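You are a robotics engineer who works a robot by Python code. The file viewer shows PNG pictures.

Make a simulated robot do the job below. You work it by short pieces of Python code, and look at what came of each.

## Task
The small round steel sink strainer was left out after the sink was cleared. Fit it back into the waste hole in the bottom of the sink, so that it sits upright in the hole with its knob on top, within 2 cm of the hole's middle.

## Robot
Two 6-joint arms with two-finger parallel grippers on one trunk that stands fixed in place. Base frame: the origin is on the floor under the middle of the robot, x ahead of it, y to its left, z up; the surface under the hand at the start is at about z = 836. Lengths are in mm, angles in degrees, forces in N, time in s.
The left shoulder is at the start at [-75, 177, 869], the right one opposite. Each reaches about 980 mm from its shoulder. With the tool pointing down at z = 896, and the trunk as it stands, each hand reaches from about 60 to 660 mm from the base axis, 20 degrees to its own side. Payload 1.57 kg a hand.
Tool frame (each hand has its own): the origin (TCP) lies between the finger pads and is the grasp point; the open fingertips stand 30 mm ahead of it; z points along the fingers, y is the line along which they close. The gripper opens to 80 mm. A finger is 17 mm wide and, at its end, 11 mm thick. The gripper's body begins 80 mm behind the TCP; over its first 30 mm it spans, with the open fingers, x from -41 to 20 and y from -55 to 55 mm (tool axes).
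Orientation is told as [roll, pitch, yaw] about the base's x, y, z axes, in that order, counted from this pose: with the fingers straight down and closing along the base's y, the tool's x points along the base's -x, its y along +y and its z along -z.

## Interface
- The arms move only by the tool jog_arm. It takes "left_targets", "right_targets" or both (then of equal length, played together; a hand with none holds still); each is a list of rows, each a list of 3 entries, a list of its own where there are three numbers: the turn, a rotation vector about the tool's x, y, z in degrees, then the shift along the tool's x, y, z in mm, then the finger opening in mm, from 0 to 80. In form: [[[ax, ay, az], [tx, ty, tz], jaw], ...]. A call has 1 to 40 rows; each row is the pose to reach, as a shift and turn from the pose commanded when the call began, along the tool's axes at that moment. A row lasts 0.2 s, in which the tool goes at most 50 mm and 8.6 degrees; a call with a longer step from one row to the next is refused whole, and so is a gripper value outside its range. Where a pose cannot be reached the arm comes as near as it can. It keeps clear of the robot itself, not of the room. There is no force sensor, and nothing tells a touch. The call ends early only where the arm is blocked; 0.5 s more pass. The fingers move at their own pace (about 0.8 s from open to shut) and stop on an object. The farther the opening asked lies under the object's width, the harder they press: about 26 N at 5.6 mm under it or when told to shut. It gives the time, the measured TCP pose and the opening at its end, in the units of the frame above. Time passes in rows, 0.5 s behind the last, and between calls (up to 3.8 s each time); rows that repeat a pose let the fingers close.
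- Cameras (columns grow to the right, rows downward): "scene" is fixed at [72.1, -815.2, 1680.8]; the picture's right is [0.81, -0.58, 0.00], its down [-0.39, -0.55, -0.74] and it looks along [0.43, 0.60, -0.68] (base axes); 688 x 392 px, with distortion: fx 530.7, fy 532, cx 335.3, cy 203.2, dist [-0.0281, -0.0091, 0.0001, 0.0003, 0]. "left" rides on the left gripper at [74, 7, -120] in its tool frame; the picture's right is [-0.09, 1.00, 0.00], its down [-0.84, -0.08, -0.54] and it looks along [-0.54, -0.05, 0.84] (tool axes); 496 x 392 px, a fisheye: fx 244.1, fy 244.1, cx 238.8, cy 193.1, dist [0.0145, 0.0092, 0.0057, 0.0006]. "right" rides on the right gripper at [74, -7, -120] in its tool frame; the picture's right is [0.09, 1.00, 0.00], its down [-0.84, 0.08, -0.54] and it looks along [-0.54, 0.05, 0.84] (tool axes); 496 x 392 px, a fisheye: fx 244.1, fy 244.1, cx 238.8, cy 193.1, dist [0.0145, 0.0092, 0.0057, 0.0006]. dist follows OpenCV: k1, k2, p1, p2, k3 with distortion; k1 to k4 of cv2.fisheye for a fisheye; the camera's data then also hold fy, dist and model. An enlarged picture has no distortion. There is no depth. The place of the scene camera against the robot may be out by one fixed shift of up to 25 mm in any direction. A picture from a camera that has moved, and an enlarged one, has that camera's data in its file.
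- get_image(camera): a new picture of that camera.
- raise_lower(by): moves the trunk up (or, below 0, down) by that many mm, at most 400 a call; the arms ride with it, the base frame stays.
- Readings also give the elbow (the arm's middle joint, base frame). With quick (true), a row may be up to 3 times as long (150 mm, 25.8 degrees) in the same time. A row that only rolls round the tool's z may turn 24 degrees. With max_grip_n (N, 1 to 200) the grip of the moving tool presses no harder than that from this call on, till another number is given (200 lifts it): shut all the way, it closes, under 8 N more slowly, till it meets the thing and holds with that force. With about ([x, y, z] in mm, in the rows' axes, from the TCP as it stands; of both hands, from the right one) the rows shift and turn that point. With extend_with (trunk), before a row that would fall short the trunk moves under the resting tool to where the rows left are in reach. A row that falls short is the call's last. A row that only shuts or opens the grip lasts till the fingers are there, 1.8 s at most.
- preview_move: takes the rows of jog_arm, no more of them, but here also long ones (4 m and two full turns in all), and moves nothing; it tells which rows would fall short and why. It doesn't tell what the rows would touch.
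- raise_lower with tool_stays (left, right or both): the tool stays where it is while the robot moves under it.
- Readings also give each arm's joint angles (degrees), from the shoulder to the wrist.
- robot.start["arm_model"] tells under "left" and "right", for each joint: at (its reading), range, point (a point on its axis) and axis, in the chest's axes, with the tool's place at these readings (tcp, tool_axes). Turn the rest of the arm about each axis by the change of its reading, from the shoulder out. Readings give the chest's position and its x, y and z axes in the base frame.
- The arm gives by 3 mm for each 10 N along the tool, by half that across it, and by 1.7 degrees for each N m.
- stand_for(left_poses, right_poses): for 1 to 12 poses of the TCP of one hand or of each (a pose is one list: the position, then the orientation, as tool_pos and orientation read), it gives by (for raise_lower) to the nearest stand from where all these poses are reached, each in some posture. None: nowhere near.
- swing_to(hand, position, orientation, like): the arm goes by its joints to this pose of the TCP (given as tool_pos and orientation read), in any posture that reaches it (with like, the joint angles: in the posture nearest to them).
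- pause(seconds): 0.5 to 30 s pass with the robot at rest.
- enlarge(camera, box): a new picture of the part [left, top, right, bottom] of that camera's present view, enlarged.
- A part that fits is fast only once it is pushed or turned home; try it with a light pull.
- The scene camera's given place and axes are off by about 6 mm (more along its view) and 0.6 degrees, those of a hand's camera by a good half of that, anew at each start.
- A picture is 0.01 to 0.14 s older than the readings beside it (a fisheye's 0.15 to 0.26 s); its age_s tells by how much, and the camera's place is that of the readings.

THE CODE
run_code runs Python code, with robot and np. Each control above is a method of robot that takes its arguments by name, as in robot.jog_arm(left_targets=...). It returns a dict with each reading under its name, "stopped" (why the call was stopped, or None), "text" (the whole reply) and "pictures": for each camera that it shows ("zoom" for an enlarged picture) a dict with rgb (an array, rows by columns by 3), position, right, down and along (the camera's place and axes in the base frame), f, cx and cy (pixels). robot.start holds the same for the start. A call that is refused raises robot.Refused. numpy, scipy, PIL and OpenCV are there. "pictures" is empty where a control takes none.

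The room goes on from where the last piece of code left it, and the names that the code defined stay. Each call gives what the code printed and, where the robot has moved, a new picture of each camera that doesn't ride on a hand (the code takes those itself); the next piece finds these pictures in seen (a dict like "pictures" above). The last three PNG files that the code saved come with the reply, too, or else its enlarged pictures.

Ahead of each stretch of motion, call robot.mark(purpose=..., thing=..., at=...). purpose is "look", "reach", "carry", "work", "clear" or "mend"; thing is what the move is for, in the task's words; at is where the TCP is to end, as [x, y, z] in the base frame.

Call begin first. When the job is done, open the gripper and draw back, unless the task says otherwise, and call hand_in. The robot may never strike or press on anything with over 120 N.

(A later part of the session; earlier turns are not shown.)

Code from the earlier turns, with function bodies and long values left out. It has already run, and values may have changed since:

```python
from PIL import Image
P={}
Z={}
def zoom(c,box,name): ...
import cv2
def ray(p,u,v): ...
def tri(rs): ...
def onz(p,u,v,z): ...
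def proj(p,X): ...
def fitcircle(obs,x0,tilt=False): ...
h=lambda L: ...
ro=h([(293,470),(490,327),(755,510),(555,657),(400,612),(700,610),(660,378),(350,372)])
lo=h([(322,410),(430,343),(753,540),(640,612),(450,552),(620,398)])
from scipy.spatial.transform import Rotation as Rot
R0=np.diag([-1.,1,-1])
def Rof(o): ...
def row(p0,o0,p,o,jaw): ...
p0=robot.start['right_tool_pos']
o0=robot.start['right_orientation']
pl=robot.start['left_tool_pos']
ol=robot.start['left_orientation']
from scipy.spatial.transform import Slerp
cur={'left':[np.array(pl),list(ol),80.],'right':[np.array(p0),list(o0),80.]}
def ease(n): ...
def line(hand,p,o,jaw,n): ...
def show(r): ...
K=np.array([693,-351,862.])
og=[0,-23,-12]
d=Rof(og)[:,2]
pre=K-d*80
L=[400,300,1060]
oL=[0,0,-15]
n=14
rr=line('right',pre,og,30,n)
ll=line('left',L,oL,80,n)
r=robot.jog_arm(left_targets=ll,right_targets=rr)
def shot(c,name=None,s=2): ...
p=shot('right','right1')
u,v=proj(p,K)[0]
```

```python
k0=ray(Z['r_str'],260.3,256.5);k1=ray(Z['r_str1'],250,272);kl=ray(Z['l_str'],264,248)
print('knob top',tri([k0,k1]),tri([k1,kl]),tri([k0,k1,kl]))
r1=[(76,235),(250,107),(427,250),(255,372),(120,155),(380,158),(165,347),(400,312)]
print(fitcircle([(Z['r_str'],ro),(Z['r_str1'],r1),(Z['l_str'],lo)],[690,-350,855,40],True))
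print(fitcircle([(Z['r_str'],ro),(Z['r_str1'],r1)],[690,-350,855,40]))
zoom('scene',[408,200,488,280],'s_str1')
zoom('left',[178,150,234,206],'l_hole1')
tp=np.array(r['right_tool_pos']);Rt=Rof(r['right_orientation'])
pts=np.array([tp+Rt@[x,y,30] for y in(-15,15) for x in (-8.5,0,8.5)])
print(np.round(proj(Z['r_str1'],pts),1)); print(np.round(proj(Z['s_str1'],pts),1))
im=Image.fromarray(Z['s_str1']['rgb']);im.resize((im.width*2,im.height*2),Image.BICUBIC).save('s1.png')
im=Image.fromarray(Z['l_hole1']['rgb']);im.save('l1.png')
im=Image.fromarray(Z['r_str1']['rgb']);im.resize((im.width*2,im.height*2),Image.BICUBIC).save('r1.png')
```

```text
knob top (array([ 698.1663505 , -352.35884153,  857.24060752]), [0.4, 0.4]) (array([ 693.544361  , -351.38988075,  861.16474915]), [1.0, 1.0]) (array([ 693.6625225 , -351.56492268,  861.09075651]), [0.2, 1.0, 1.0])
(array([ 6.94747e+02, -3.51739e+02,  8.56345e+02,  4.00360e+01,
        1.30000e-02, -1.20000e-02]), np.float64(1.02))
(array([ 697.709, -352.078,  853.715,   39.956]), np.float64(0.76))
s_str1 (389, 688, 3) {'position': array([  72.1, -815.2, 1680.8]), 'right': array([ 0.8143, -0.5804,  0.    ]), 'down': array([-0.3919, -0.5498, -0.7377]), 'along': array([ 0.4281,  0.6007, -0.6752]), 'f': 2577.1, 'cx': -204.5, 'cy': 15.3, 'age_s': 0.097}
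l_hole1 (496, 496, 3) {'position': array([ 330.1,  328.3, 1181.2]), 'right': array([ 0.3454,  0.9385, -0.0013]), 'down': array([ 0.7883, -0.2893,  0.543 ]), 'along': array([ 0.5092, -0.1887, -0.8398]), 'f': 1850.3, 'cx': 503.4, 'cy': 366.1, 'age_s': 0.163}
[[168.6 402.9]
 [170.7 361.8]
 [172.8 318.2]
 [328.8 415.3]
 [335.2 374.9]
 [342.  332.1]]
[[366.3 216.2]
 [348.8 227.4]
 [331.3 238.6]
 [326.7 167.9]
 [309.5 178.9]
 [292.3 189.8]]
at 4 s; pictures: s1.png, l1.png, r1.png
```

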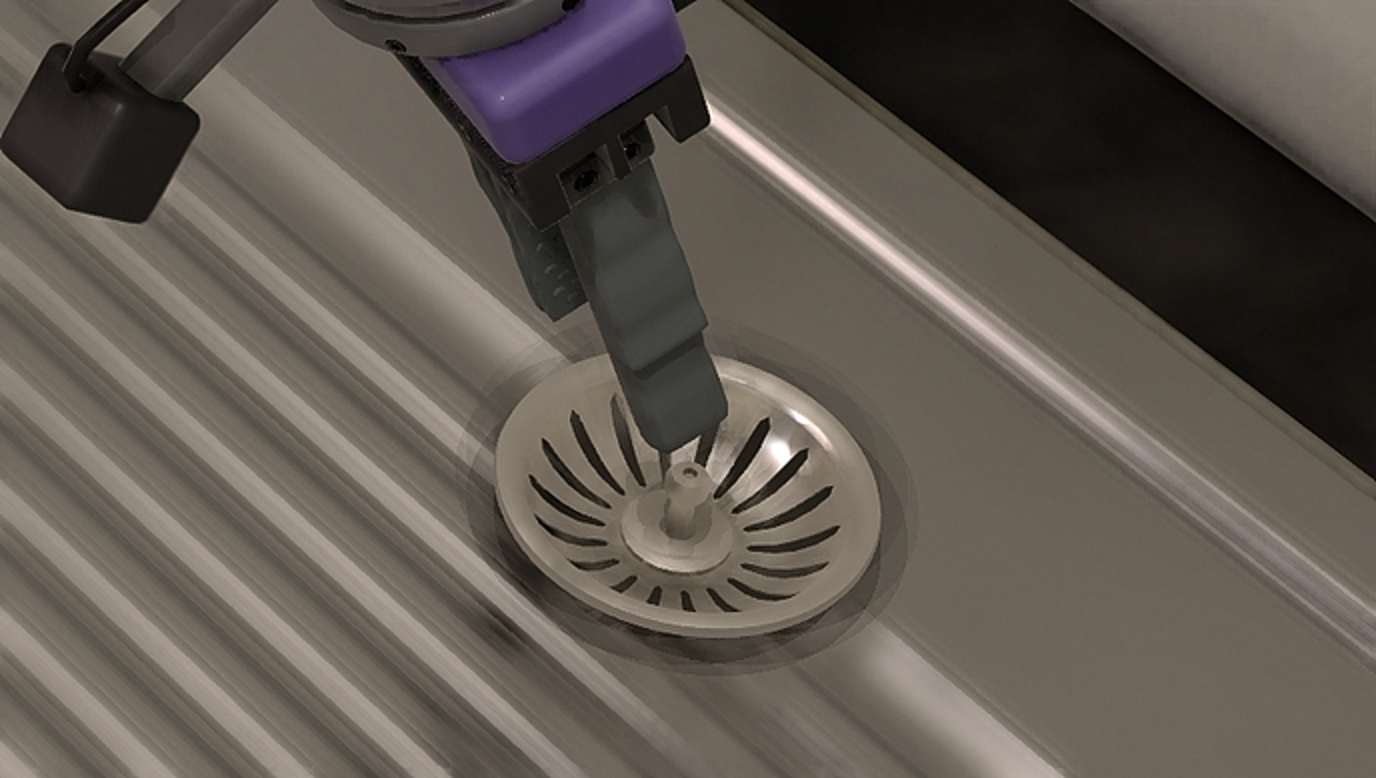

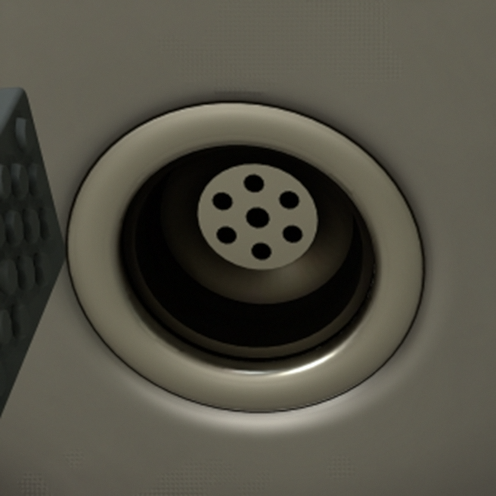

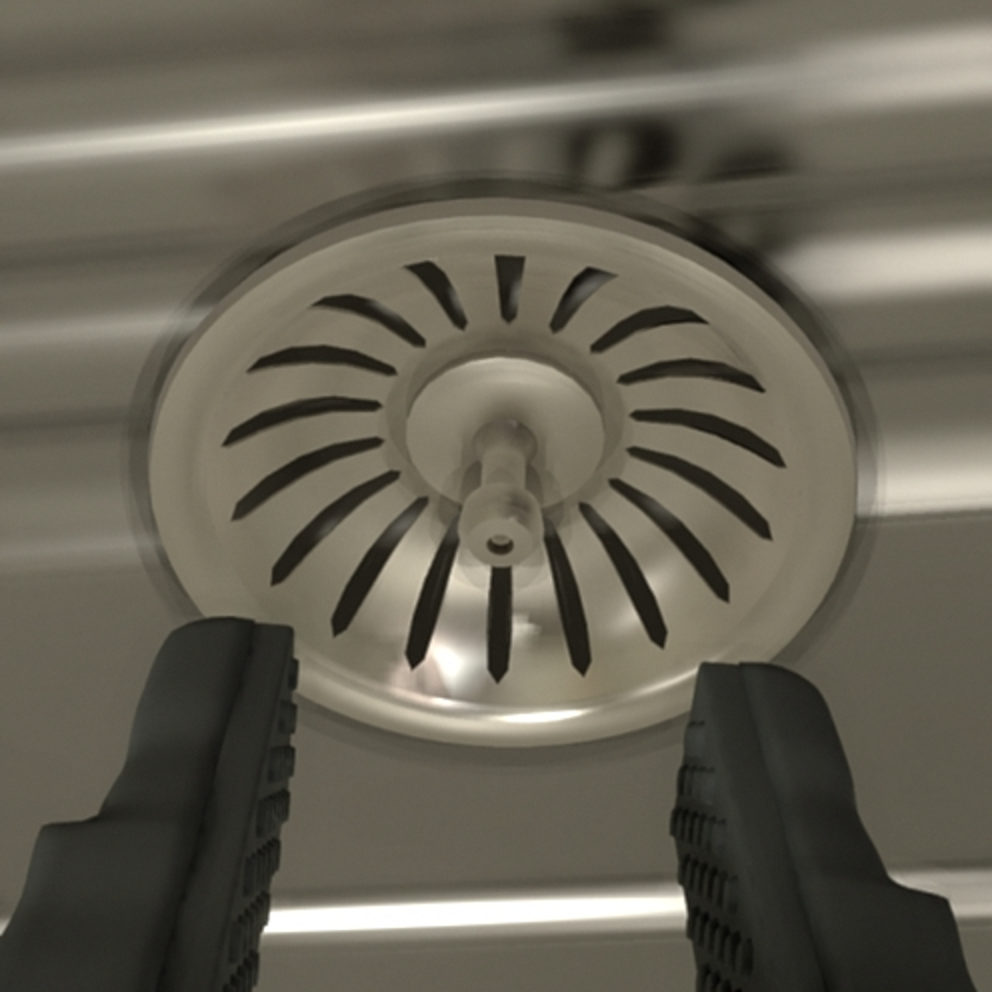

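```python
pp=np.array([tp+Rt@[8.5,17.9,30],tp+Rt@[8.5,-26,30],tp+Rt@[-8.5,-26,30]])
print(proj(Z['s_str1'],pp))
print('far finger corner',[ (Rt.T@(X-tp)).round(1) for X in [tri([ray(Z['s_str1'],276.5+12,160.5+25),ray(Z['r_str1'],349+9.4,331+3)])[0]]])
for du,dv in [(12,24.5),(13,28)]:
    X,e=tri([ray(Z['s_str1'],344.7+du,236+dv),ray(Z['r_str1'],250+9.4,272+3)])
    print(X,e,Rt.T@(X-tp))
for X in ([693.6,-351.5,861.1],[698,-352.3,857.2]): print(Rt.T@(np.array(X)-tp))
# knob profile in the close view (axis through the knob)
Kc=np.array([694.5,-351.6,860.4]);p=Z['r_str1']
for dz in [0,-4,-8,-12,-16,-20,-24]: print(dz,proj(p,Kc+[0,0,dz]).round(1)*2)
dist=(Kc-p['position'])@p['along'];print('head dia',(543-458)/2/p['f']*dist,'stem',(525-482)/2/p['f']*(dist+7),'cap',(604-406)/2/p['f']*(dist+11))
print('grid',tri([ray(Z['l_hole'],235,246),ray(Z['r_hole'],198,226),ray(Z['l_hole1'],257.5,217)]),tri([ray(Z['l_hole'],235,246),ray(Z['l_hole1'],257.5,217)]))
lo0=[(250,91),(72,280),(240,435),(418,245),(130,146),(370,140),(373,366),(112,375)]
ro0=[(270,141),(96,290),(188,368),(366,220),(310,317),(170,176)]
lo1=[(230,101),(66,245),(255,412),(425,272),(110,146),(370,156),(375,371),(120,364)]
print('flange',fitcircle([(Z['l_hole'],lo0),(Z['r_hole'],ro0),(Z['l_hole1'],lo1)],[550,100,680,55]))
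```

```text
[[288.63313016 185.20082986]
 [345.90555049 256.92050813]
 [381.21433669 234.4218193 ]]
far finger corner [array([ 8.6, 17.9, 29.9])]
[ 698.57637969 -349.82454463  858.66421472] [0.1, 0.1] [-2.43241466  2.05876449 82.69681828]
[ 699.61483711 -350.14031248  856.77827879] [0.4, 0.4] [-2.69458591  1.96768371 84.85501845]
[ 0.78715628 -0.61381852 78.69729101]
[-1.8133302  -0.48002111 84.02922952]
0 [[499.  536.6]]
-4 [[500.2 512.2]]
-8 [[501.4 488.2]]
-12 [[502.6 464.6]]
-16 [[503.6 441.6]]
-20 [[504.6 419. ]]
-24 [[505.8 397. ]]
head dia 9.636207631264268 stem 5.038392129579301 cap 23.63051975214697
grid (array([587.87030072, 140.56492407, 607.40656332]), [3.3, 1.7, 1.8]) (array([584.2557948 , 142.09472251, 615.56019862]), [1.8, 1.8])
flange (array([587.495, 140.279, 641.63 ,  59.229]), np.float64(2.26))
at 4 s; pictures: none, as the robot has not moved
```

```python
G=pre+Rof(og)@np.array([0,1.3,61.5])
rr=line('right',G,og,21,6)
print(G,robot.preview_move(right_targets=rr)['text'])
robot.mark(purpose='reach',thing='knob of the sink strainer',at=G.tolist())
r=robot.jog_arm(right_targets=rr);show(r)
cur['right']=[G,og,21.]
zoom('scene',[418,215,478,275],'s_str2')
zoom('right',[170,90,310,230],'r_str2')
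for n in ['s_str2','r_str2']:
    im=Image.fromarray(Z[n]['rgb']);im.resize((im.width*2,im.height*2),Image.BICUBIC).save(n+'.png')
```

```text
[ 686.19971995 -348.22551308  879.02933979] every row is in reach
time_s: 5.7
left_tool_pos: [398.5, 301.1, 1058.2]
left_orientation: [-0.2, 0.0, -14.9]
left_opening: 80.0
left_joint angles: [18.1, 4.5, 0.0, 61.0, 3.7, 79.3, -33.3]
left_elbow: [16.2, 185.3, 1198.5]
right_tool_pos: [687.5, -348.3, 877.7]
right_orientation: [-0.1, -22.9, -11.9]
right_opening: 21.1
right_joint angles: [13.9, 44.5, 0.0, 72.1, 3.7, 56.1, -2.5]
right_elbow: [201.7, -232.0, 1061.4]
right joints allow a turn about the tool's z of: [170.0, -170.0]
trunk travel left (down, up): [-150.0, 178.0]
chest position: [-103.9, 0.2, 875.5]
chest axes: [[0.9802, 0.0, -0.1981], [0.0, 1.0, 0.0], [0.1981, 0.0, 0.9802]]
s_str2 (389, 688, 3) {'position': array([  72.1, -815.2, 1680.8]), 'right': array([ 0.8143, -0.5804,  0.    ]), 'down': array([-0.3919, -0.5498, -0.7377]), 'along': array([ 0.4281,  0.6007, -0.6752]), 'f': 3436.0, 'cx': -387.1, 'cy': -76.5, 'age_s': 0.108}
r_str2 (496, 496, 3) {'position': array([ 573.9, -331.4,  960.4]), 'right': array([ 0.1238,  0.9916, -0.0359]), 'down': array([ 0.5641, -0.0406,  0.8246]), 'along': array([ 0.8164, -0.1224, -0.5645]), 'f': 792.5, 'cx': 243.3, 'cy': 368.5, 'age_s': 0.219}
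at 6 s; pictures: scene, s_str2.png, r_str2.png
```

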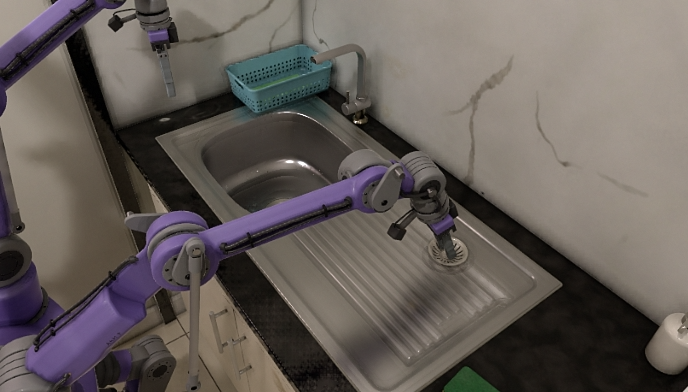

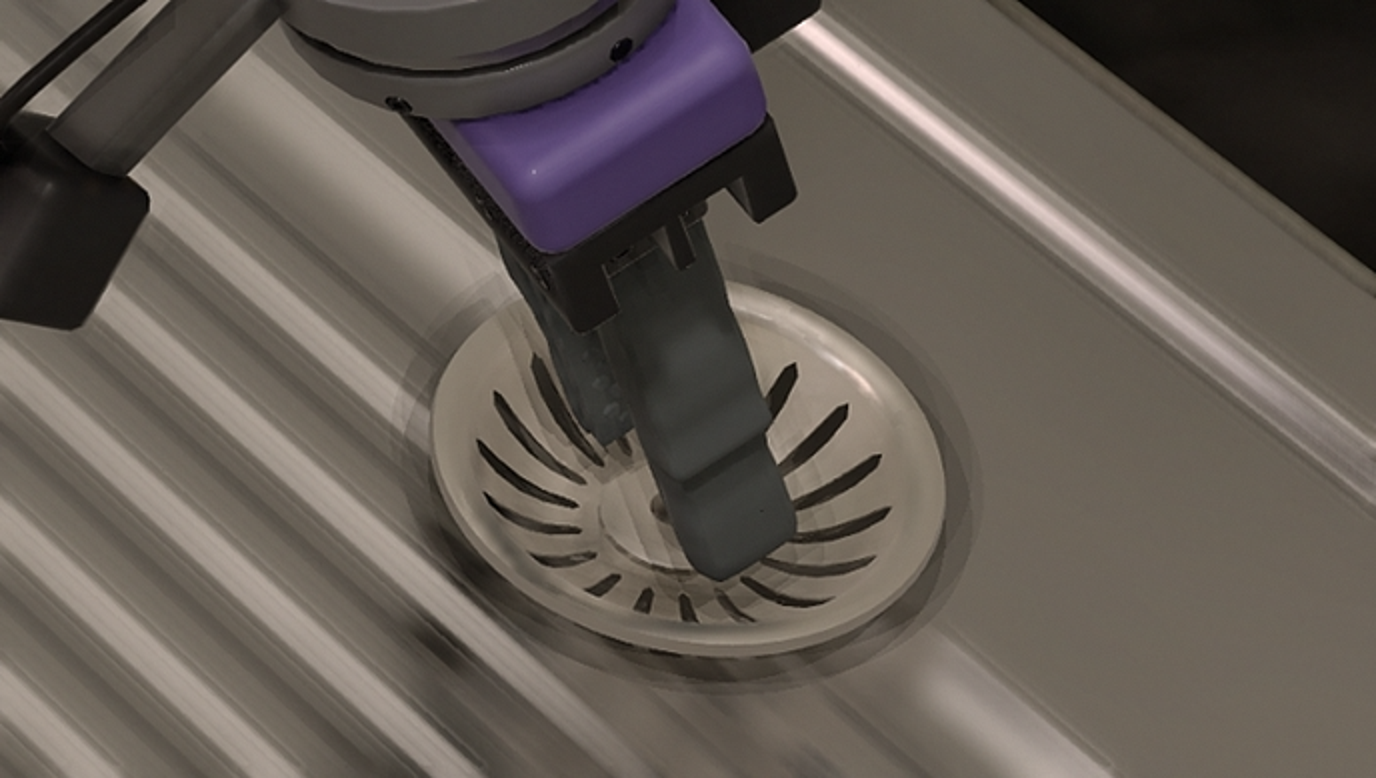

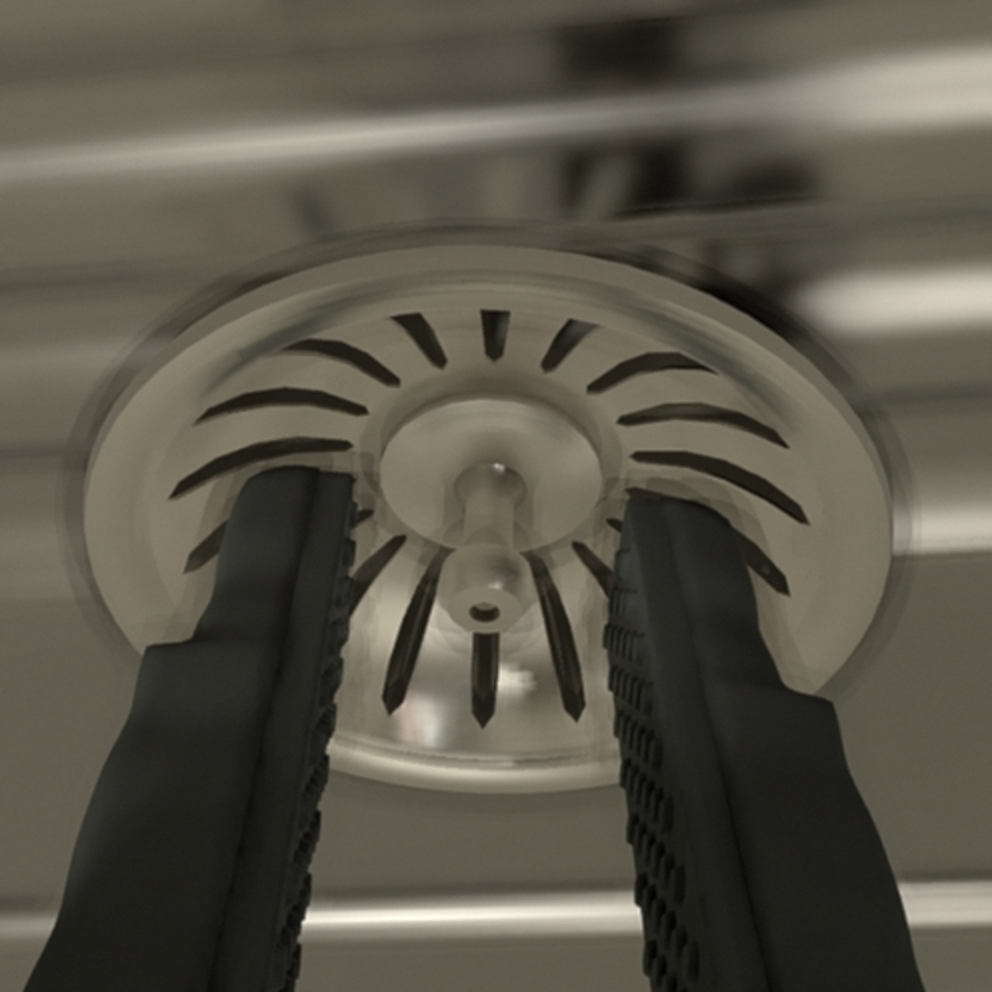

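```python
tp2=np.array(r['right_tool_pos']);Rt2=Rof(r['right_orientation'])
print(proj(Z['s_str2'],tp2+Rt2@[8.5,13.5,30]), 'obs', (603/2,446/2))
off=proj(Z['s_str2'],tp2+Rt2@[8.5,13.5,30])[0]-np.array([301.5,223])
print(proj(Z['r_str2'],[tp2+Rt2@[8.5,-13.5,30],tp2+Rt2@[8.5,13.5,30]]),'obs',(176,237.5),(314,245))
# knob in scene zoom (unchanged from s_str)
o,dd=ray(Z['s_str'],344.5,186);uv=proj(Z['s_str2'],o+dd*1000)[0]
X,e=tri([ray(Z['s_str2'],*(uv+off)),ray(Z['r_str2'],242+8,305+2.6)])
print(X,e,Rt2.T@(X-tp2))
X,e=tri([ray(Z['r_str1'],250+9.4,272+3),ray(Z['r_str2'],242+8,305+2.6)])
print(X,e,Rt2.T@(X-tp2))
```

```text
[[314.92752027 255.78273198]] obs (301.5, 223.0)
[[182.28386437 231.97489552]
 [313.67182562 243.05034164]] obs (176, 237.5) (314, 245)
[ 697.74124842 -349.39473421  859.27534648] [0.5, 0.5] [-2.26981375  1.07716123 20.95798508]
[ 695.80273425 -349.16343191  861.44504148] [0.3, 0.3] [-1.32280384  0.89895413 18.20292995]
at 6 s; pictures: none, as the robot has not moved
```

```python
r=robot.jog_arm(right_targets=[[[0,0,0],[0,0,0],0]]);show(r)
cur['right']=[G,og,0.]
zoom('right',[170,90,310,230],'r_str3')
for n in ['r_str3']:
    im=Image.fromarray(Z[n]['rgb']);im.resize((im.width*2,im.height*2),Image.BICUBIC).save(n+'.png')
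```

```text
time_s: 6.2
left_tool_pos: [398.4, 301.1, 1058.3]
left_orientation: [-0.2, 0.0, -14.9]
left_opening: 80.0
left_joint angles: [18.1, 4.5, 0.0, 61.0, 3.7, 79.3, -33.3]
left_elbow: [16.2, 185.3, 1198.5]
right_tool_pos: [687.4, -348.3, 877.9]
right_orientation: [-0.2, -22.8, -11.9]
right_opening: 8.5
right_joint angles: [13.9, 44.6, 0.0, 72.0, 3.7, 56.1, -2.5]
right_elbow: [202.1, -235.5, 1060.7]
right joints allow a turn about the tool's z of: [170.0, -170.0]
trunk travel left (down, up): [-150.0, 178.0]
chest position: [-104.0, 0.2, 875.5]
chest axes: [[0.9802, 0.0, -0.1979], [0.0, 1.0, 0.0], [0.1979, 0.0, 0.9802]]
r_str3 (496, 496, 3) {'position': array([ 573.8, -331.4,  960.6]), 'right': array([ 0.1238,  0.9916, -0.0361]), 'down': array([ 0.5643, -0.0405,  0.8245]), 'along': array([ 0.8162, -0.1225, -0.5646]), 'f': 792.5, 'cx': 243.3, 'cy': 368.5, 'age_s': 0.217}
at 6 s; pictures: scene, r_str3.png
```

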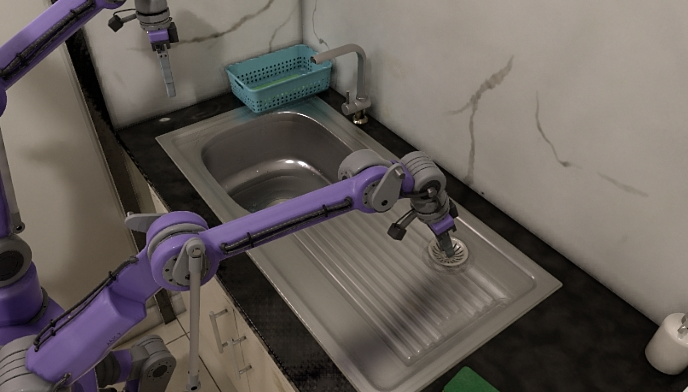

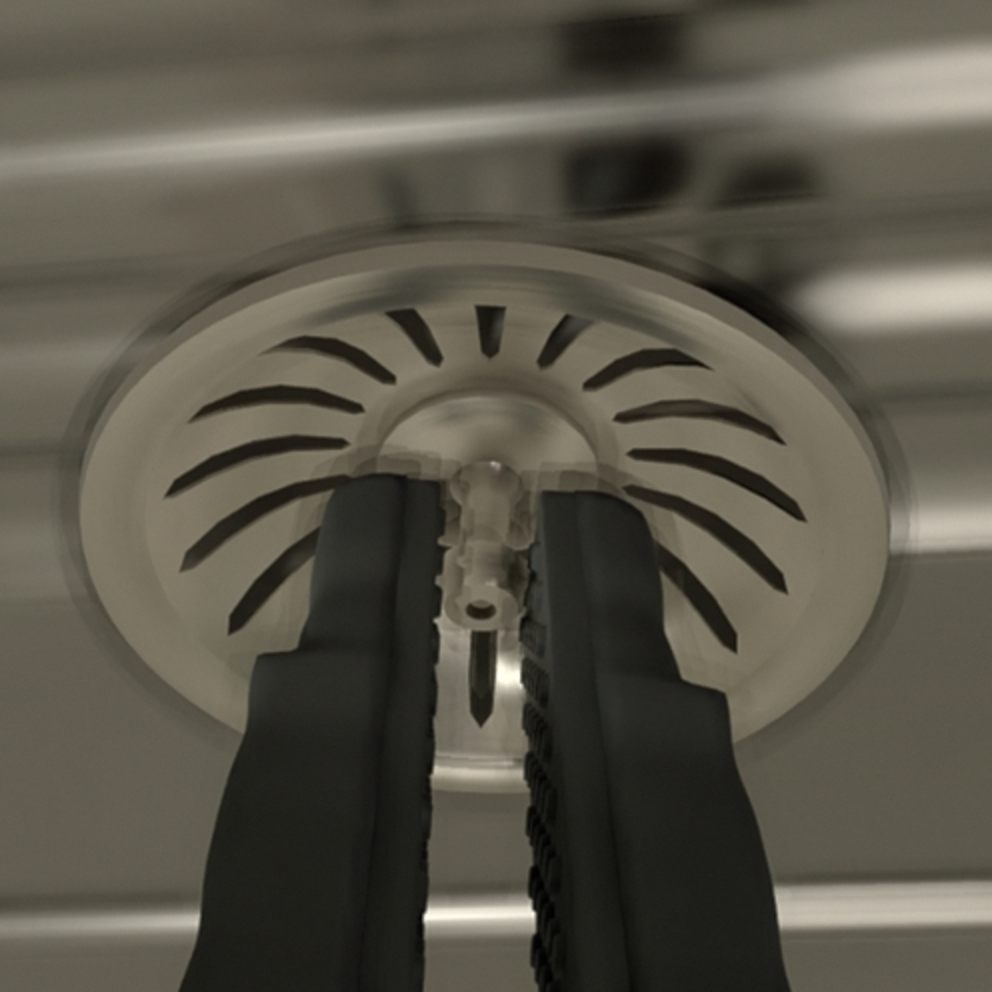

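```python
Cp=np.array(r['chest position']);Ca=np.array(r['chest axes']).T
def armpts(p,o):
    R=Rof(o);W=np.array(p)-220*R[:,2]
    w=Ca.T@(W-Cp);s=np.array([30,-176.6,0]);u=w-s;u[2]=0;u/=np.linalg.norm(u)
    f=w-100*u; D=np.linalg.norm(f-s);a=np.arccos(np.clip((D*D+343.1**2-316.8**2)/(2*D*343.1),-1,1));b=np.arctan2(f[2],(f-s)@u)
    e=s+343.1*(np.cos(a+b)*u+np.sin(a+b)*np.array([0,0,1]))
    return dict(W=W,F=Cp+Ca@f,E=Cp+Ca@e,u=Ca@u,lat=Ca@np.cross([0,0,1],u),D=D,cam=np.array(p)+R@[74,-7,-120])
A=armpts(r['right_tool_pos'],r['right_orientation']);print(A,r['right_elbow'])
p=zoom('scene',[310,135,480,255],'s_arm')
im=np.ascontiguousarray(cv2.resize(p['rgb'],None,fx=2,fy=2,interpolation=cv2.INTER_CUBIC))
offs=np.array([13,28])*p['f']/3000
def dr(X,col,im=im,p=p,offs=offs):
    uv=(proj(p,X)-offs)*2
    for a in uv: cv2.circle(im,tuple(int(t) for t in a),2,col,-1)
th=np.linspace(0,2*np.pi,60)[:,None];up=np.cross(A['u'],A['lat'])
for l,col in [(-35,(255,255,0))]:
    dr(A['F']+l*A['lat']+40*(np.cos(th)*A['u']+np.sin(th)*up),col)
    dr(A['W']+l*A['lat']+35*(np.cos(th)*A['u']+np.sin(th)*up),col)
dr(A['F']+np.linspace(-60,60,13)[:,None]*A['lat'],(255,0,0));dr(A['W']+np.linspace(-60,60,13)[:,None]*A['lat'],(255,0,0))
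dr(A['cam'],(0,255,0))
Image.fromarray(im).save('arm.png')
```

```text
{'W': array([ 604.13761505, -329.96905379, 1080.70865776]), 'F': array([ 508.93111242, -306.05382741, 1099.91545624]), 'E': array([ 202.64350659, -233.88902619, 1063.33349346]), 'u': array([ 0.95175663, -0.23915226, -0.19215735]), 'lat': array([ 0.23441705,  0.97098208, -0.04732823]), 'D': np.float64(640.6177224659357), 'cam': array([ 573.77966599, -331.08205975,  959.86927616])} [202.1, -235.5, 1060.7]
s_arm (389, 688, 3) {'position': array([  72.1, -815.2, 1680.8]), 'right': array([ 0.8143, -0.5804,  0.    ]), 'down': array([-0.3919, -0.5498, -0.7377]), 'along': array([ 0.4281,  0.6007, -0.6752]), 'f': 1718.0, 'cx': 150.2, 'cy': 220.8, 'age_s': 0.106}
at 6 s; pictures: s_arm.png, arm.png
```

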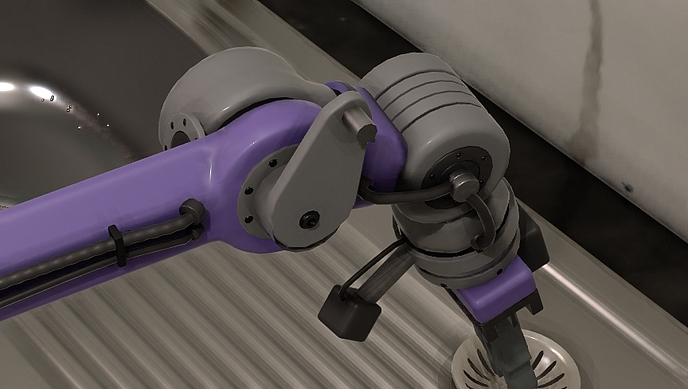

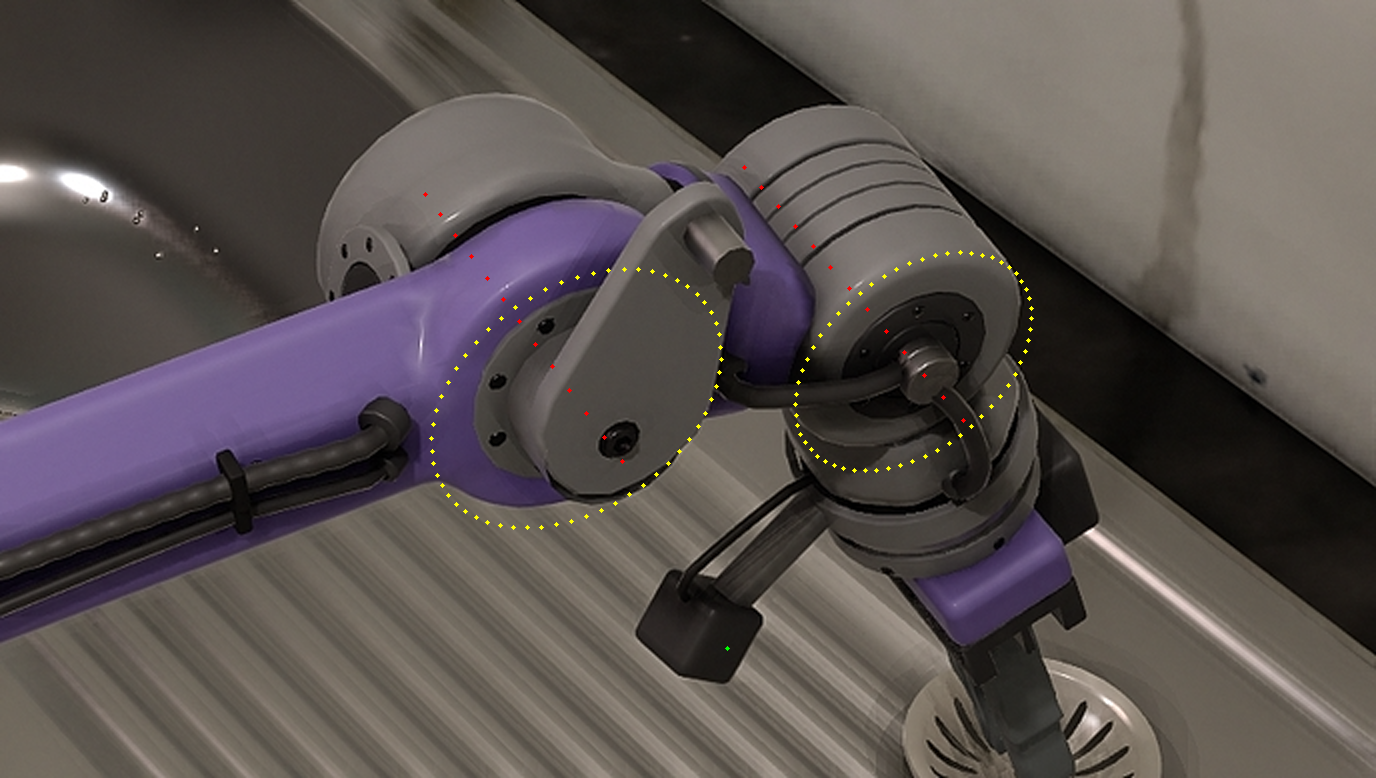

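```python
from matplotlib.path import Path as MP
rimpx=[(283,250),(284,220),(292,185),(318,146),(365,115),(440,92),(530,82),(640,84),(720,97),(775,140),(803,220),(803,300),(785,400),(740,455),(660,484),(500,500),(410,492),(360,465),(320,400),(292,320)]
rim=np.array([onz(P['left'],u/2,v/2,832)[:2] for u,v in rimpx]);print(rim.round(0).tolist())
from scipy.interpolate import splprep,splev
tck,_=splprep(np.vstack([rim,rim[:1]]).T,s=60,per=True);rimd=np.array(splev(np.linspace(0,1,400),tck)).T
mp=MP(rimd)
def sd(X):
    X=np.atleast_2d(X)
    dd=np.min(np.linalg.norm(X[:,None,:2]-rimd[None],axis=2),1);ins=mp.contains_points(X[:,:2]);dd=np.where(ins,dd,-dd)
    h=X[:,2]-838
    return np.where(h>0,np.hypot(np.maximum(dd,0),h),np.where(dd>0,dd+h*0.08,np.maximum(dd,h)))
th=np.linspace(0,2*np.pi,36)[:,None]
def cyl(c,ax,rad,l0,l1,n=6):
    a=np.cross(ax,[0.3,0.1,1.]);a/=np.linalg.norm(a);b=np.cross(ax,a)
    return np.vstack([c+l*ax+rad*(np.cos(th)*a+np.sin(th)*b) for l in np.linspace(l0,l1,n)])
def clear(p,o):
    A=armpts(p,o);R=Rof(o);fa=A['E']-A['F'];fa/=np.linalg.norm(fa)
    wa=np.cross(A['u'],R[:,2]);wa/=np.linalg.norm(wa)
    cd=R@[-0.54,0.05,0.84]
    return dict(F=min(sd(cyl(A['F'],A['lat'],45,-20,58)).min(),sd(cyl(A['F'],A['lat'],30,-52,-20)).min()),
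      fore=sd(cyl(A['F'],fa,30,0,300,16)).min(),rod=sd(cyl(A['F']+35*A['lat']-[0,0,10],fa,18,30,300,16)).min(),
      W=sd(cyl(A['W'],wa,36,-45,45)).min(),cam=sd(cyl(A['cam'],cd,20,-30,0)).min(),D=A['D'],Fz=A['F'][2])
kt=np.array([-1.8,0,20.5])
H=np.array([587.5,140.5,636])
for pitch in [-23,-18]:
  for yaw in [-30,-15,0,15,28,45,60,70,80,90,100]:
    o=[0,pitch,yaw];p=H-Rof(o)@kt
    a=robot.preview_move(right_targets=[row(G,og,[p[0],p[1],930],o,0),row(G,og,p,o,0)])
    print(pitch,yaw,{k:round(float(v)) for k,v in clear(p,o).items()},a['text'][:130])
```

```text
Traceback (most recent call last):
  File "code16", line 2, in <module>
    from matplotlib.path import Path as MP
ModuleNotFoundError: No module named 'matplotlib'
at 6 s; pictures: none, as the robot has not moved
```

```python
rimpx=[(283,250),(284,220),(292,185),(318,146),(365,115),(440,92),(530,82),(640,84),(720,97),(775,140),(803,220),(803,300),(785,400),(740,455),(660,484),(500,500),(410,492),(360,465),(320,400),(292,320)]
rim=np.array([onz(P['left'],u/2,v/2,832)[:2] for u,v in rimpx]);print(rim.round(0).tolist())
from scipy.interpolate import splprep,splev
tck,_=splprep(np.vstack([rim,rim[:1]]).T,s=60,per=True);rimd=np.array(splev(np.linspace(0,1,200),tck)).T
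cont=rimd.astype(np.float32)[:,None,:]
def sd(X):
    X=np.atleast_2d(X)
    dd=np.array([cv2.pointPolygonTest(cont,(float(x[0]),float(x[1])),True) for x in X])
    h=X[:,2]-838
    return np.where(h>0,np.hypot(np.maximum(dd,0),h),np.where(dd>0,dd+h*0.08,np.maximum(dd,h)))
th=np.linspace(0,2*np.pi,36)[:,None]
def cyl(c,ax,rad,l0,l1,n=6):
    a=np.cross(ax,[0.3,0.1,1.]);a/=np.linalg.norm(a);b=np.cross(ax,a)
    return np.vstack([c+l*ax+rad*(np.cos(th)*a+np.sin(th)*b) for l in np.linspace(l0,l1,n)])
def clear(p,o):
    A=armpts(p,o);R=Rof(o);fa=A['E']-A['F'];fa/=np.linalg.norm(fa)
    wa=np.cross(A['u'],R[:,2]);wa/=np.linalg.norm(wa)
    cd=R@[-0.54,0.05,0.84]
    return dict(F=min(sd(cyl(A['F'],A['lat'],45,-20,58)).min(),sd(cyl(A['F'],A['lat'],30,-52,-20)).min()),
      fore=sd(cyl(A['F'],fa,30,0,300,16)).min(),rod=sd(cyl(A['F']+35*A['lat']-[0,0,10],fa,18,30,300,16)).min(),
      W=sd(cyl(A['W'],wa,36,-45,45)).min(),cam=sd(cyl(A['cam'],cd,20,-30,0)).min(),D=A['D'],Fz=A['F'][2])
kt=np.array([-1.8,0,20.5])
H=np.array([587.5,140.5,636])
for pitch in [-23,-18]:
  for yaw in [-30,-15,0,15,28,45,60,70,80,90,100]:
    o=[0,pitch,yaw];p=H-Rof(o)@kt
    a=robot.preview_move(right_targets=[row(G,og,[p[0],p[1],930],o,0),row(G,og,p,o,0)])
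    print(pitch,yaw,{k:round(float(v)) for k,v in clear(p,o).items()},a['text'][:130])
p=robot.get_image(camera='scene')['pictures']['scene']
im=np.ascontiguousarray(cv2.resize(p['rgb'],None,fx=2,fy=2,interpolation=cv2.INTER_CUBIC))
for a in (proj(p,np.c_[rimd,np.full(200,832.)])-np.array([2.3,4.8]))*2: cv2.circle(im,tuple(int(t) for t in a),1,(255,255,0),-1)
Image.fromarray(im).save('rim.png')
zoom('scene',[0,0,140,130],'s_larm')
Image.fromarray(Z['s_larm']['rgb']).save('larm.png')
```

```text
[[503.0, -53.0], [482.0, -47.0], [458.0, -35.0], [435.0, -12.0], [420.0, 23.0], [412.0, 72.0], [411.0, 129.0], [413.0, 201.0], [419.0, 258.0], [446.0, 304.0], [505.0, 337.0], [573.0, 351.0], [674.0, 359.0], [736.0, 324.0], [762.0, 243.0], [763.0, 85.0], [745.0, 1.0], [708.0, -39.0], [634.0, -57.0], [559.0, -61.0]]
-23 -30 {'F': -6, 'fore': 9, 'rod': 27, 'W': 38, 'cam': 20, 'D': 586, 'Fz': 873} every row is in reach
-23 -15 {'F': -7, 'fore': 10, 'rod': 30, 'W': 29, 'cam': 9, 'D': 566, 'Fz': 874} every row is in reach
-23 0 {'F': -9, 'fore': 11, 'rod': 31, 'W': 28, 'cam': 8, 'D': 551, 'Fz': 874} every row is in reach
-23 15 {'F': -8, 'fore': 12, 'rod': 32, 'W': 33, 'cam': 14, 'D': 542, 'Fz': 874} every row is in reach
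-23 28 {'F': -7, 'fore': 12, 'rod': 33, 'W': 42, 'cam': 25, 'D': 540, 'Fz': 875} every row is in reach
-23 45 {'F': -4, 'fore': 12, 'rod': 32, 'W': 62, 'cam': 45, 'D': 546, 'Fz': 875} every row is in reach
-23 60 {'F': 0, 'fore': 16, 'rod': 31, 'W': 61, 'cam': 43, 'D': 559, 'Fz': 875} every row is in reach
-23 70 {'F': 6, 'fore': 23, 'rod': 30, 'W': 57, 'cam': 38, 'D': 571, 'Fz': 875} every row is in reach
-23 80 {'F': 10, 'fore': 28, 'rod': 33, 'W': 55, 'cam': 34, 'D': 585, 'Fz': 875} every row is in reach
-23 90 {'F': 14, 'fore': 31, 'rod': 38, 'W': 54, 'cam': 32, 'D': 600, 'Fz': 875} right hand would fall short: row 1 (row 1: the arm is stretched; short by 6.0 mm and 1.0 degrees; another posture of the arm reach
-23 100 {'F': 19, 'fore': 34, 'rod': 41, 'W': 55, 'cam': 33, 'D': 616, 'Fz': 875} right hand would fall short: row 1 (row 1: the arm is stretched; short by 43.0 mm and 10.0 degrees; another posture of the arm rea
-18 -30 {'F': 3, 'fore': 21, 'rod': 33, 'W': 57, 'cam': 30, 'D': 595, 'Fz': 881} every row is in reach
-18 -15 {'F': 2, 'fore': 18, 'rod': 35, 'W': 50, 'cam': 20, 'D': 580, 'Fz': 881} every row is in reach
-18 0 {'F': 1, 'fore': 18, 'rod': 37, 'W': 49, 'cam': 18, 'D': 568, 'Fz': 882} every row is in reach
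-18 15 {'F': 1, 'fore': 18, 'rod': 37, 'W': 53, 'cam': 24, 'D': 561, 'Fz': 882} every row is in reach
-18 28 {'F': 2, 'fore': 19, 'rod': 38, 'W': 61, 'cam': 35, 'D': 560, 'Fz': 882} every row is in reach
-18 45 {'F': 5, 'fore': 23, 'rod': 37, 'W': 76, 'cam': 55, 'D': 565, 'Fz': 882} every row is in reach
-18 60 {'F': 11, 'fore': 30, 'rod': 36, 'W': 81, 'cam': 53, 'D': 575, 'Fz': 882} every row is in reach
-18 70 {'F': 17, 'fore': 34, 'rod': 37, 'W': 77, 'cam': 48, 'D': 584, 'Fz': 883} every row is in reach
-18 80 {'F': 26, 'fore': 37, 'rod': 41, 'W': 75, 'cam': 44, 'D': 594, 'Fz': 883} every row is in reach
-18 90 {'F': 31, 'fore': 41, 'rod': 44, 'W': 75, 'cam': 42, 'D': 606, 'Fz': 883} right hand would fall short: row 1 (row 1: the arm is stretched; short by 28.0 mm and 6.0 degrees; another posture of the arm reac
-18 100 {'F': 36, 'fore': 42, 'rod': 46, 'W': 76, 'cam': 44, 'D': 619, 'Fz': 883} right hand would fall short: row 1, 2 (row 1: the arm is stretched; short by 56.0 mm and 13.0 degrees; another posture of the arm 
s_larm (389, 688, 3) {'position': array([  72.1, -815.2, 1680.8]), 'right': array([ 0.8143, -0.5804,  0.    ]), 'down': array([-0.3919, -0.5498, -0.7377]), 'along': array([ 0.4281,  0.6007, -0.6752]), 'f': 1546.2, 'cx': 1076.0, 'cy': 602.2, 'age_s': 0.106}
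at 6 s; pictures: scene, rim.png, s_larm.png, larm.png
```

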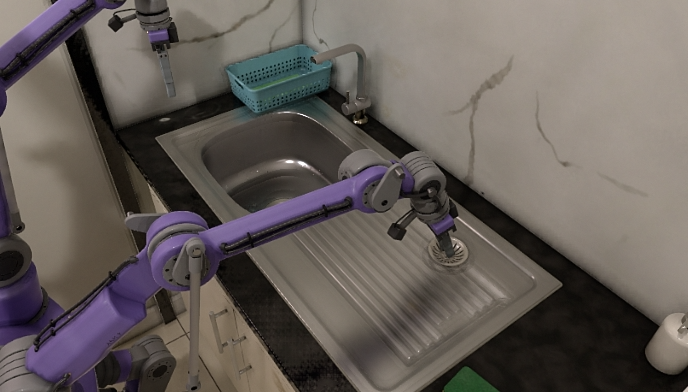

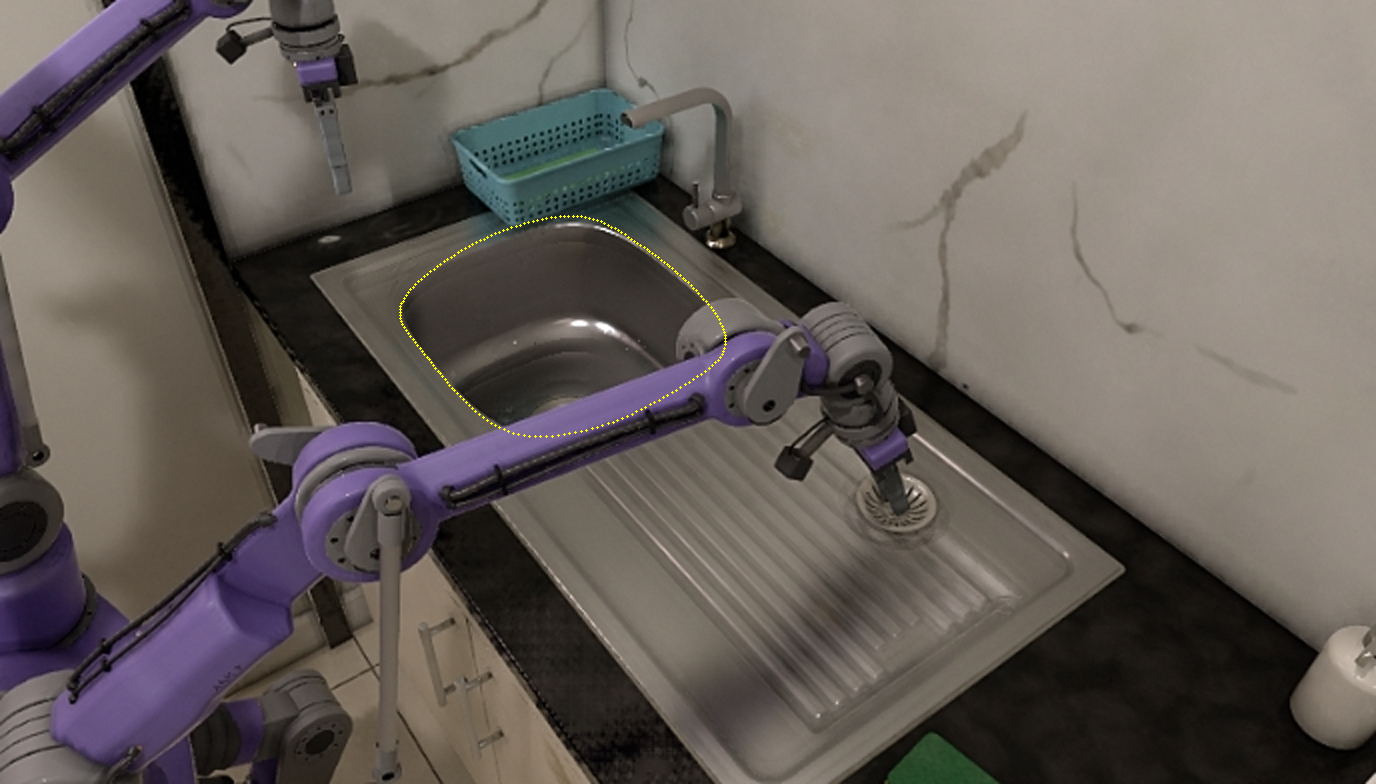

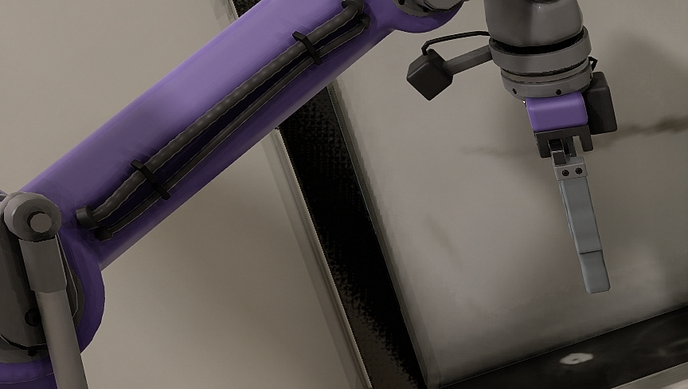

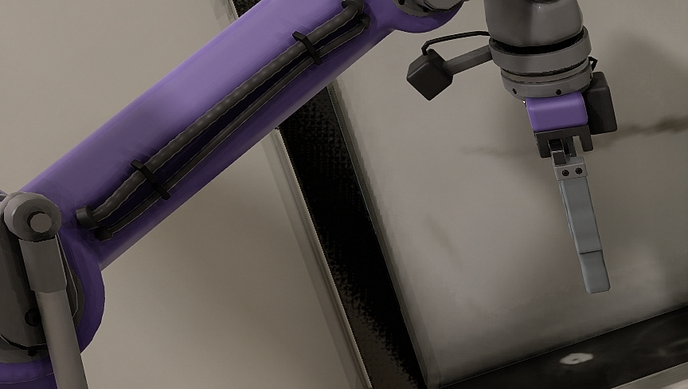

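```python
from scipy.interpolate import BSpline
oh=[0,-20,80]
Hov=np.array([587.5,140.5,712])-Rof(oh)@kt
ctrl=np.array([G,G+[-8,2,60],[635,-290,955],[585,-100,945],[Hov[0]-8,Hov[1]-25,930],[Hov[0],Hov[1],860],Hov])
k=3;nn=len(ctrl);kn=np.r_[[0]*k,np.linspace(0,1,nn-k+1),[1]*k];bs=BSpline(kn,ctrl,k)
tt=np.linspace(0,1,1000);pts=bs(tt);s=np.r_[0,np.cumsum(np.linalg.norm(np.diff(pts,axis=0),axis=1))]
n=27
v=np.minimum(np.minimum(np.arange(1,n+1)/5.5,np.arange(n,0,-1)/5.5),1);si=np.cumsum(v)/v.sum()*s[-1]
path=np.array([bs(np.interp(x,s,tt)) for x in si])
f=np.clip((si-70)/(s[-1]-60-70),0,1);f=0.5*f+0.5*(3*f**2-2*f**3)
ors=[[0,-23+3*x,-12+92*x] for x in f]
rows=[row(G,og,p,o,0) for p,o in zip(path,ors)]
print(s[-1],np.diff(si).max(),np.diff(f).max()*92)
for p,o in zip(path,ors): print(p.round(0),np.round(o,1),{k:round(float(v)) for k,v in clear(p,o).items()},'str',round(sd(cyl(p+Rof(o)@kt,np.array([0,0,1.]),41,-30,0,3)).min()))
print(robot.preview_move(right_targets=rows)['text'])
```

```text
693.8868406581537 30.901843106233628 6.297197626073467
[ 685. -348.  885.] [  0. -23. -12.] {'F': 221, 'fore': 201, 'rod': 201, 'W': 212, 'cam': 112, 'D': 640, 'Fz': 1106} str -2
[ 683. -347.  896.] [  0. -23. -12.] {'F': 232, 'fore': 203, 'rod': 203, 'W': 223, 'cam': 123, 'D': 643, 'Fz': 1117} str 9
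[ 679. -343.  911.] [  0. -23. -12.] {'F': 248, 'fore': 208, 'rod': 208, 'W': 239, 'cam': 139, 'D': 644, 'Fz': 1133} str 25
[ 671. -333.  930.] [  0. -23. -12.] {'F': 266, 'fore': 220, 'rod': 220, 'W': 258, 'cam': 157, 'D': 643, 'Fz': 1151} str 43
[ 657. -313.  943.] [  0.  -23.  -10.7] {'F': 280, 'fore': 241, 'rod': 241, 'W': 271, 'cam': 170, 'D': 634, 'Fz': 1165} str 57
[ 643. -286.  948.] [  0.  -22.9  -7.5] {'F': 286, 'fore': 259, 'rod': 260, 'W': 276, 'cam': 176, 'D': 621, 'Fz': 1171} str 62
[ 632. -257.  950.] [  0.  -22.7  -3.5] {'F': 288, 'fore': 273, 'rod': 274, 'W': 277, 'cam': 178, 'D': 609, 'Fz': 1172} str 64
[ 621. -228.  950.] [  0.  -22.6   1.1] {'F': 289, 'fore': 282, 'rod': 283, 'W': 277, 'cam': 178, 'D': 598, 'Fz': 1173} str 64
[ 613. -199.  949.] [  0.  -22.4   6.2] {'F': 289, 'fore': 288, 'rod': 289, 'W': 276, 'cam': 178, 'D': 590, 'Fz': 1173} str 63
[ 605. -169.  948.] [  0.  -22.2  11.7] {'F': 288, 'fore': 292, 'rod': 294, 'W': 274, 'cam': 177, 'D': 585, 'Fz': 1172} str 62
[ 599. -138.  947.] [  0.  -22.   17.5] {'F': 287, 'fore': 294, 'rod': 296, 'W': 271, 'cam': 176, 'D': 581, 'Fz': 1170} str 60
[ 594. -108.  945.] [  0.  -21.8  23.6] {'F': 286, 'fore': 294, 'rod': 297, 'W': 269, 'cam': 174, 'D': 580, 'Fz': 1169} str 58
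[590. -78. 943.] [  0.  -21.6  29.8] {'F': 284, 'fore': 293, 'rod': 296, 'W': 266, 'cam': 173, 'D': 581, 'Fz': 1167} str 57
[586. -47. 941.] [  0.  -21.4  36.1] {'F': 281, 'fore': 290, 'rod': 293, 'W': 264, 'cam': 171, 'D': 584, 'Fz': 1165} str 54
[584. -16. 938.] [  0.  -21.2  42.4] {'F': 278, 'fore': 285, 'rod': 288, 'W': 260, 'cam': 168, 'D': 589, 'Fz': 1162} str 52
[582.  14. 933.] [  0.  -21.   48.5] {'F': 274, 'fore': 278, 'rod': 282, 'W': 255, 'cam': 165, 'D': 595, 'Fz': 1158} str 62
[581.  45. 927.] [  0.  -20.8  54.5] {'F': 268, 'fore': 269, 'rod': 273, 'W': 249, 'cam': 159, 'D': 602, 'Fz': 1152} str 82
[581.  74. 917.] [  0.  -20.6  60.1] {'F': 258, 'fore': 258, 'rod': 262, 'W': 241, 'cam': 151, 'D': 610, 'Fz': 1142} str 106
[582. 100. 901.] [  0.  -20.5  65.3] {'F': 242, 'fore': 244, 'rod': 249, 'W': 230, 'cam': 140, 'D': 615, 'Fz': 1125} str 128
[583. 117. 875.] [  0.  -20.3  70.1] {'F': 218, 'fore': 231, 'rod': 236, 'W': 210, 'cam': 123, 'D': 616, 'Fz': 1100} str 133
[585. 125. 845.] [  0.  -20.2  74.3] {'F': 190, 'fore': 205, 'rod': 209, 'W': 185, 'cam': 102, 'D': 614, 'Fz': 1070} str 132
[585. 129. 815.] [  0.  -20.1  77.8] {'F': 161, 'fore': 177, 'rod': 181, 'W': 160, 'cam': 80, 'D': 610, 'Fz': 1040} str 129
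[586. 131. 787.] [  0. -20.  80.] {'F': 135, 'fore': 152, 'rod': 156, 'W': 138, 'cam': 60, 'D': 607, 'Fz': 1012} str 127
[586. 132. 764.] [  0. -20.  80.] {'F': 114, 'fore': 131, 'rod': 135, 'W': 121, 'cam': 50, 'D': 602, 'Fz': 990} str 125
[586. 132. 748.] [  0. -20.  80.] {'F': 98, 'fore': 115, 'rod': 120, 'W': 110, 'cam': 47, 'D': 599, 'Fz': 973} str 124
[586. 132. 736.] [  0. -20.  80.] {'F': 88, 'fore': 105, 'rod': 110, 'W': 103, 'cam': 46, 'D': 597, 'Fz': 962} str 123
[586. 132. 731.] [  0. -20.  80.] {'F': 83, 'fore': 100, 'rod': 105, 'W': 99, 'cam': 46, 'D': 597, 'Fz': 956} str 123
every row is in reach
at 6 s; pictures: scene
```

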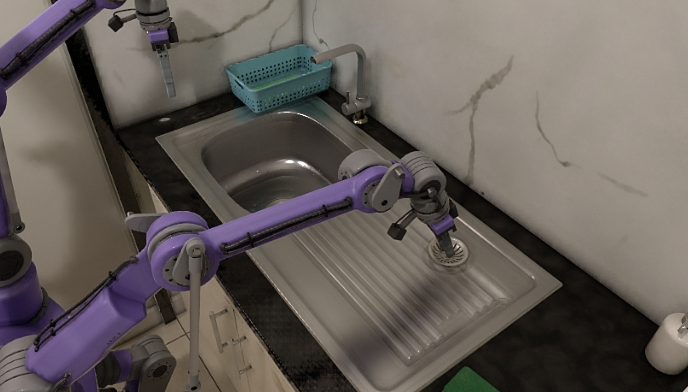

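```python
robot.mark(purpose='carry',thing='sink strainer to the waste hole',at=Hov.tolist())
r=robot.jog_arm(right_targets=rows);show(r)
cur['right']=[Hov,oh,0.]
shot('left','left4');shot('right','right4')
zoom('right',[160,50,320,230],'r_4')
zoom('left',[160,125,250,215],'l_4')
im=Image.new('RGB',(1984,992))
for i,n in enumerate(['r_4','l_4']): im.paste(Image.fromarray(Z[n]['rgb']).resize((992,992),Image.BICUBIC),(992*i,0))
im.save('both4.png')
```

```text
time_s: 12.0
left_tool_pos: [398.5, 301.1, 1058.2]
left_orientation: [-0.2, 0.0, -14.9]
left_opening: 80.0
left_joint angles: [18.1, 4.5, 0.0, 61.0, 3.7, 79.3, -33.3]
left_elbow: [16.2, 185.3, 1198.5]
right_tool_pos: [587.4, 131.5, 730.0]
right_orientation: [0.0, -19.9, 79.9]
right_opening: 0.0
right_joint angles: [-20.5, 47.2, 0.0, 96.9, 14.1, 69.8, -63.9]
right_elbow: [199.4, -88.1, 1050.3]
right joints allow a turn about the tool's z of: [230.0, -100.0]
trunk travel left (down, up): [-150.0, 178.0]
chest position: [-104.0, 0.2, 875.5]
chest axes: [[0.9802, 0.0, -0.198], [0.0, 1.0, 0.0], [0.198, 0.0, 0.9802]]
r_4 (496, 496, 3) {'position': array([576.2,  19.2, 816.5]), 'right': array([-0.9955,  0.0899, -0.0307]), 'down': array([0.0303, 0.6065, 0.7944]), 'along': array([ 0.09  ,  0.7899, -0.6065]), 'f': 587.4, 'cx': 244.2, 'cy': 403.2, 'age_s': 0.226}
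l_4 (496, 496, 3) {'position': array([ 330. ,  328.4, 1181.2]), 'right': array([ 0.3454,  0.9385, -0.0014]), 'down': array([ 0.7883, -0.2892,  0.5431]), 'along': array([ 0.5092, -0.1887, -0.8397]), 'f': 1272.7, 'cx': 436.1, 'cy': 377.0, 'age_s': 0.18}
at 12 s; pictures: scene, r_4.png, l_4.png, both4.png
```

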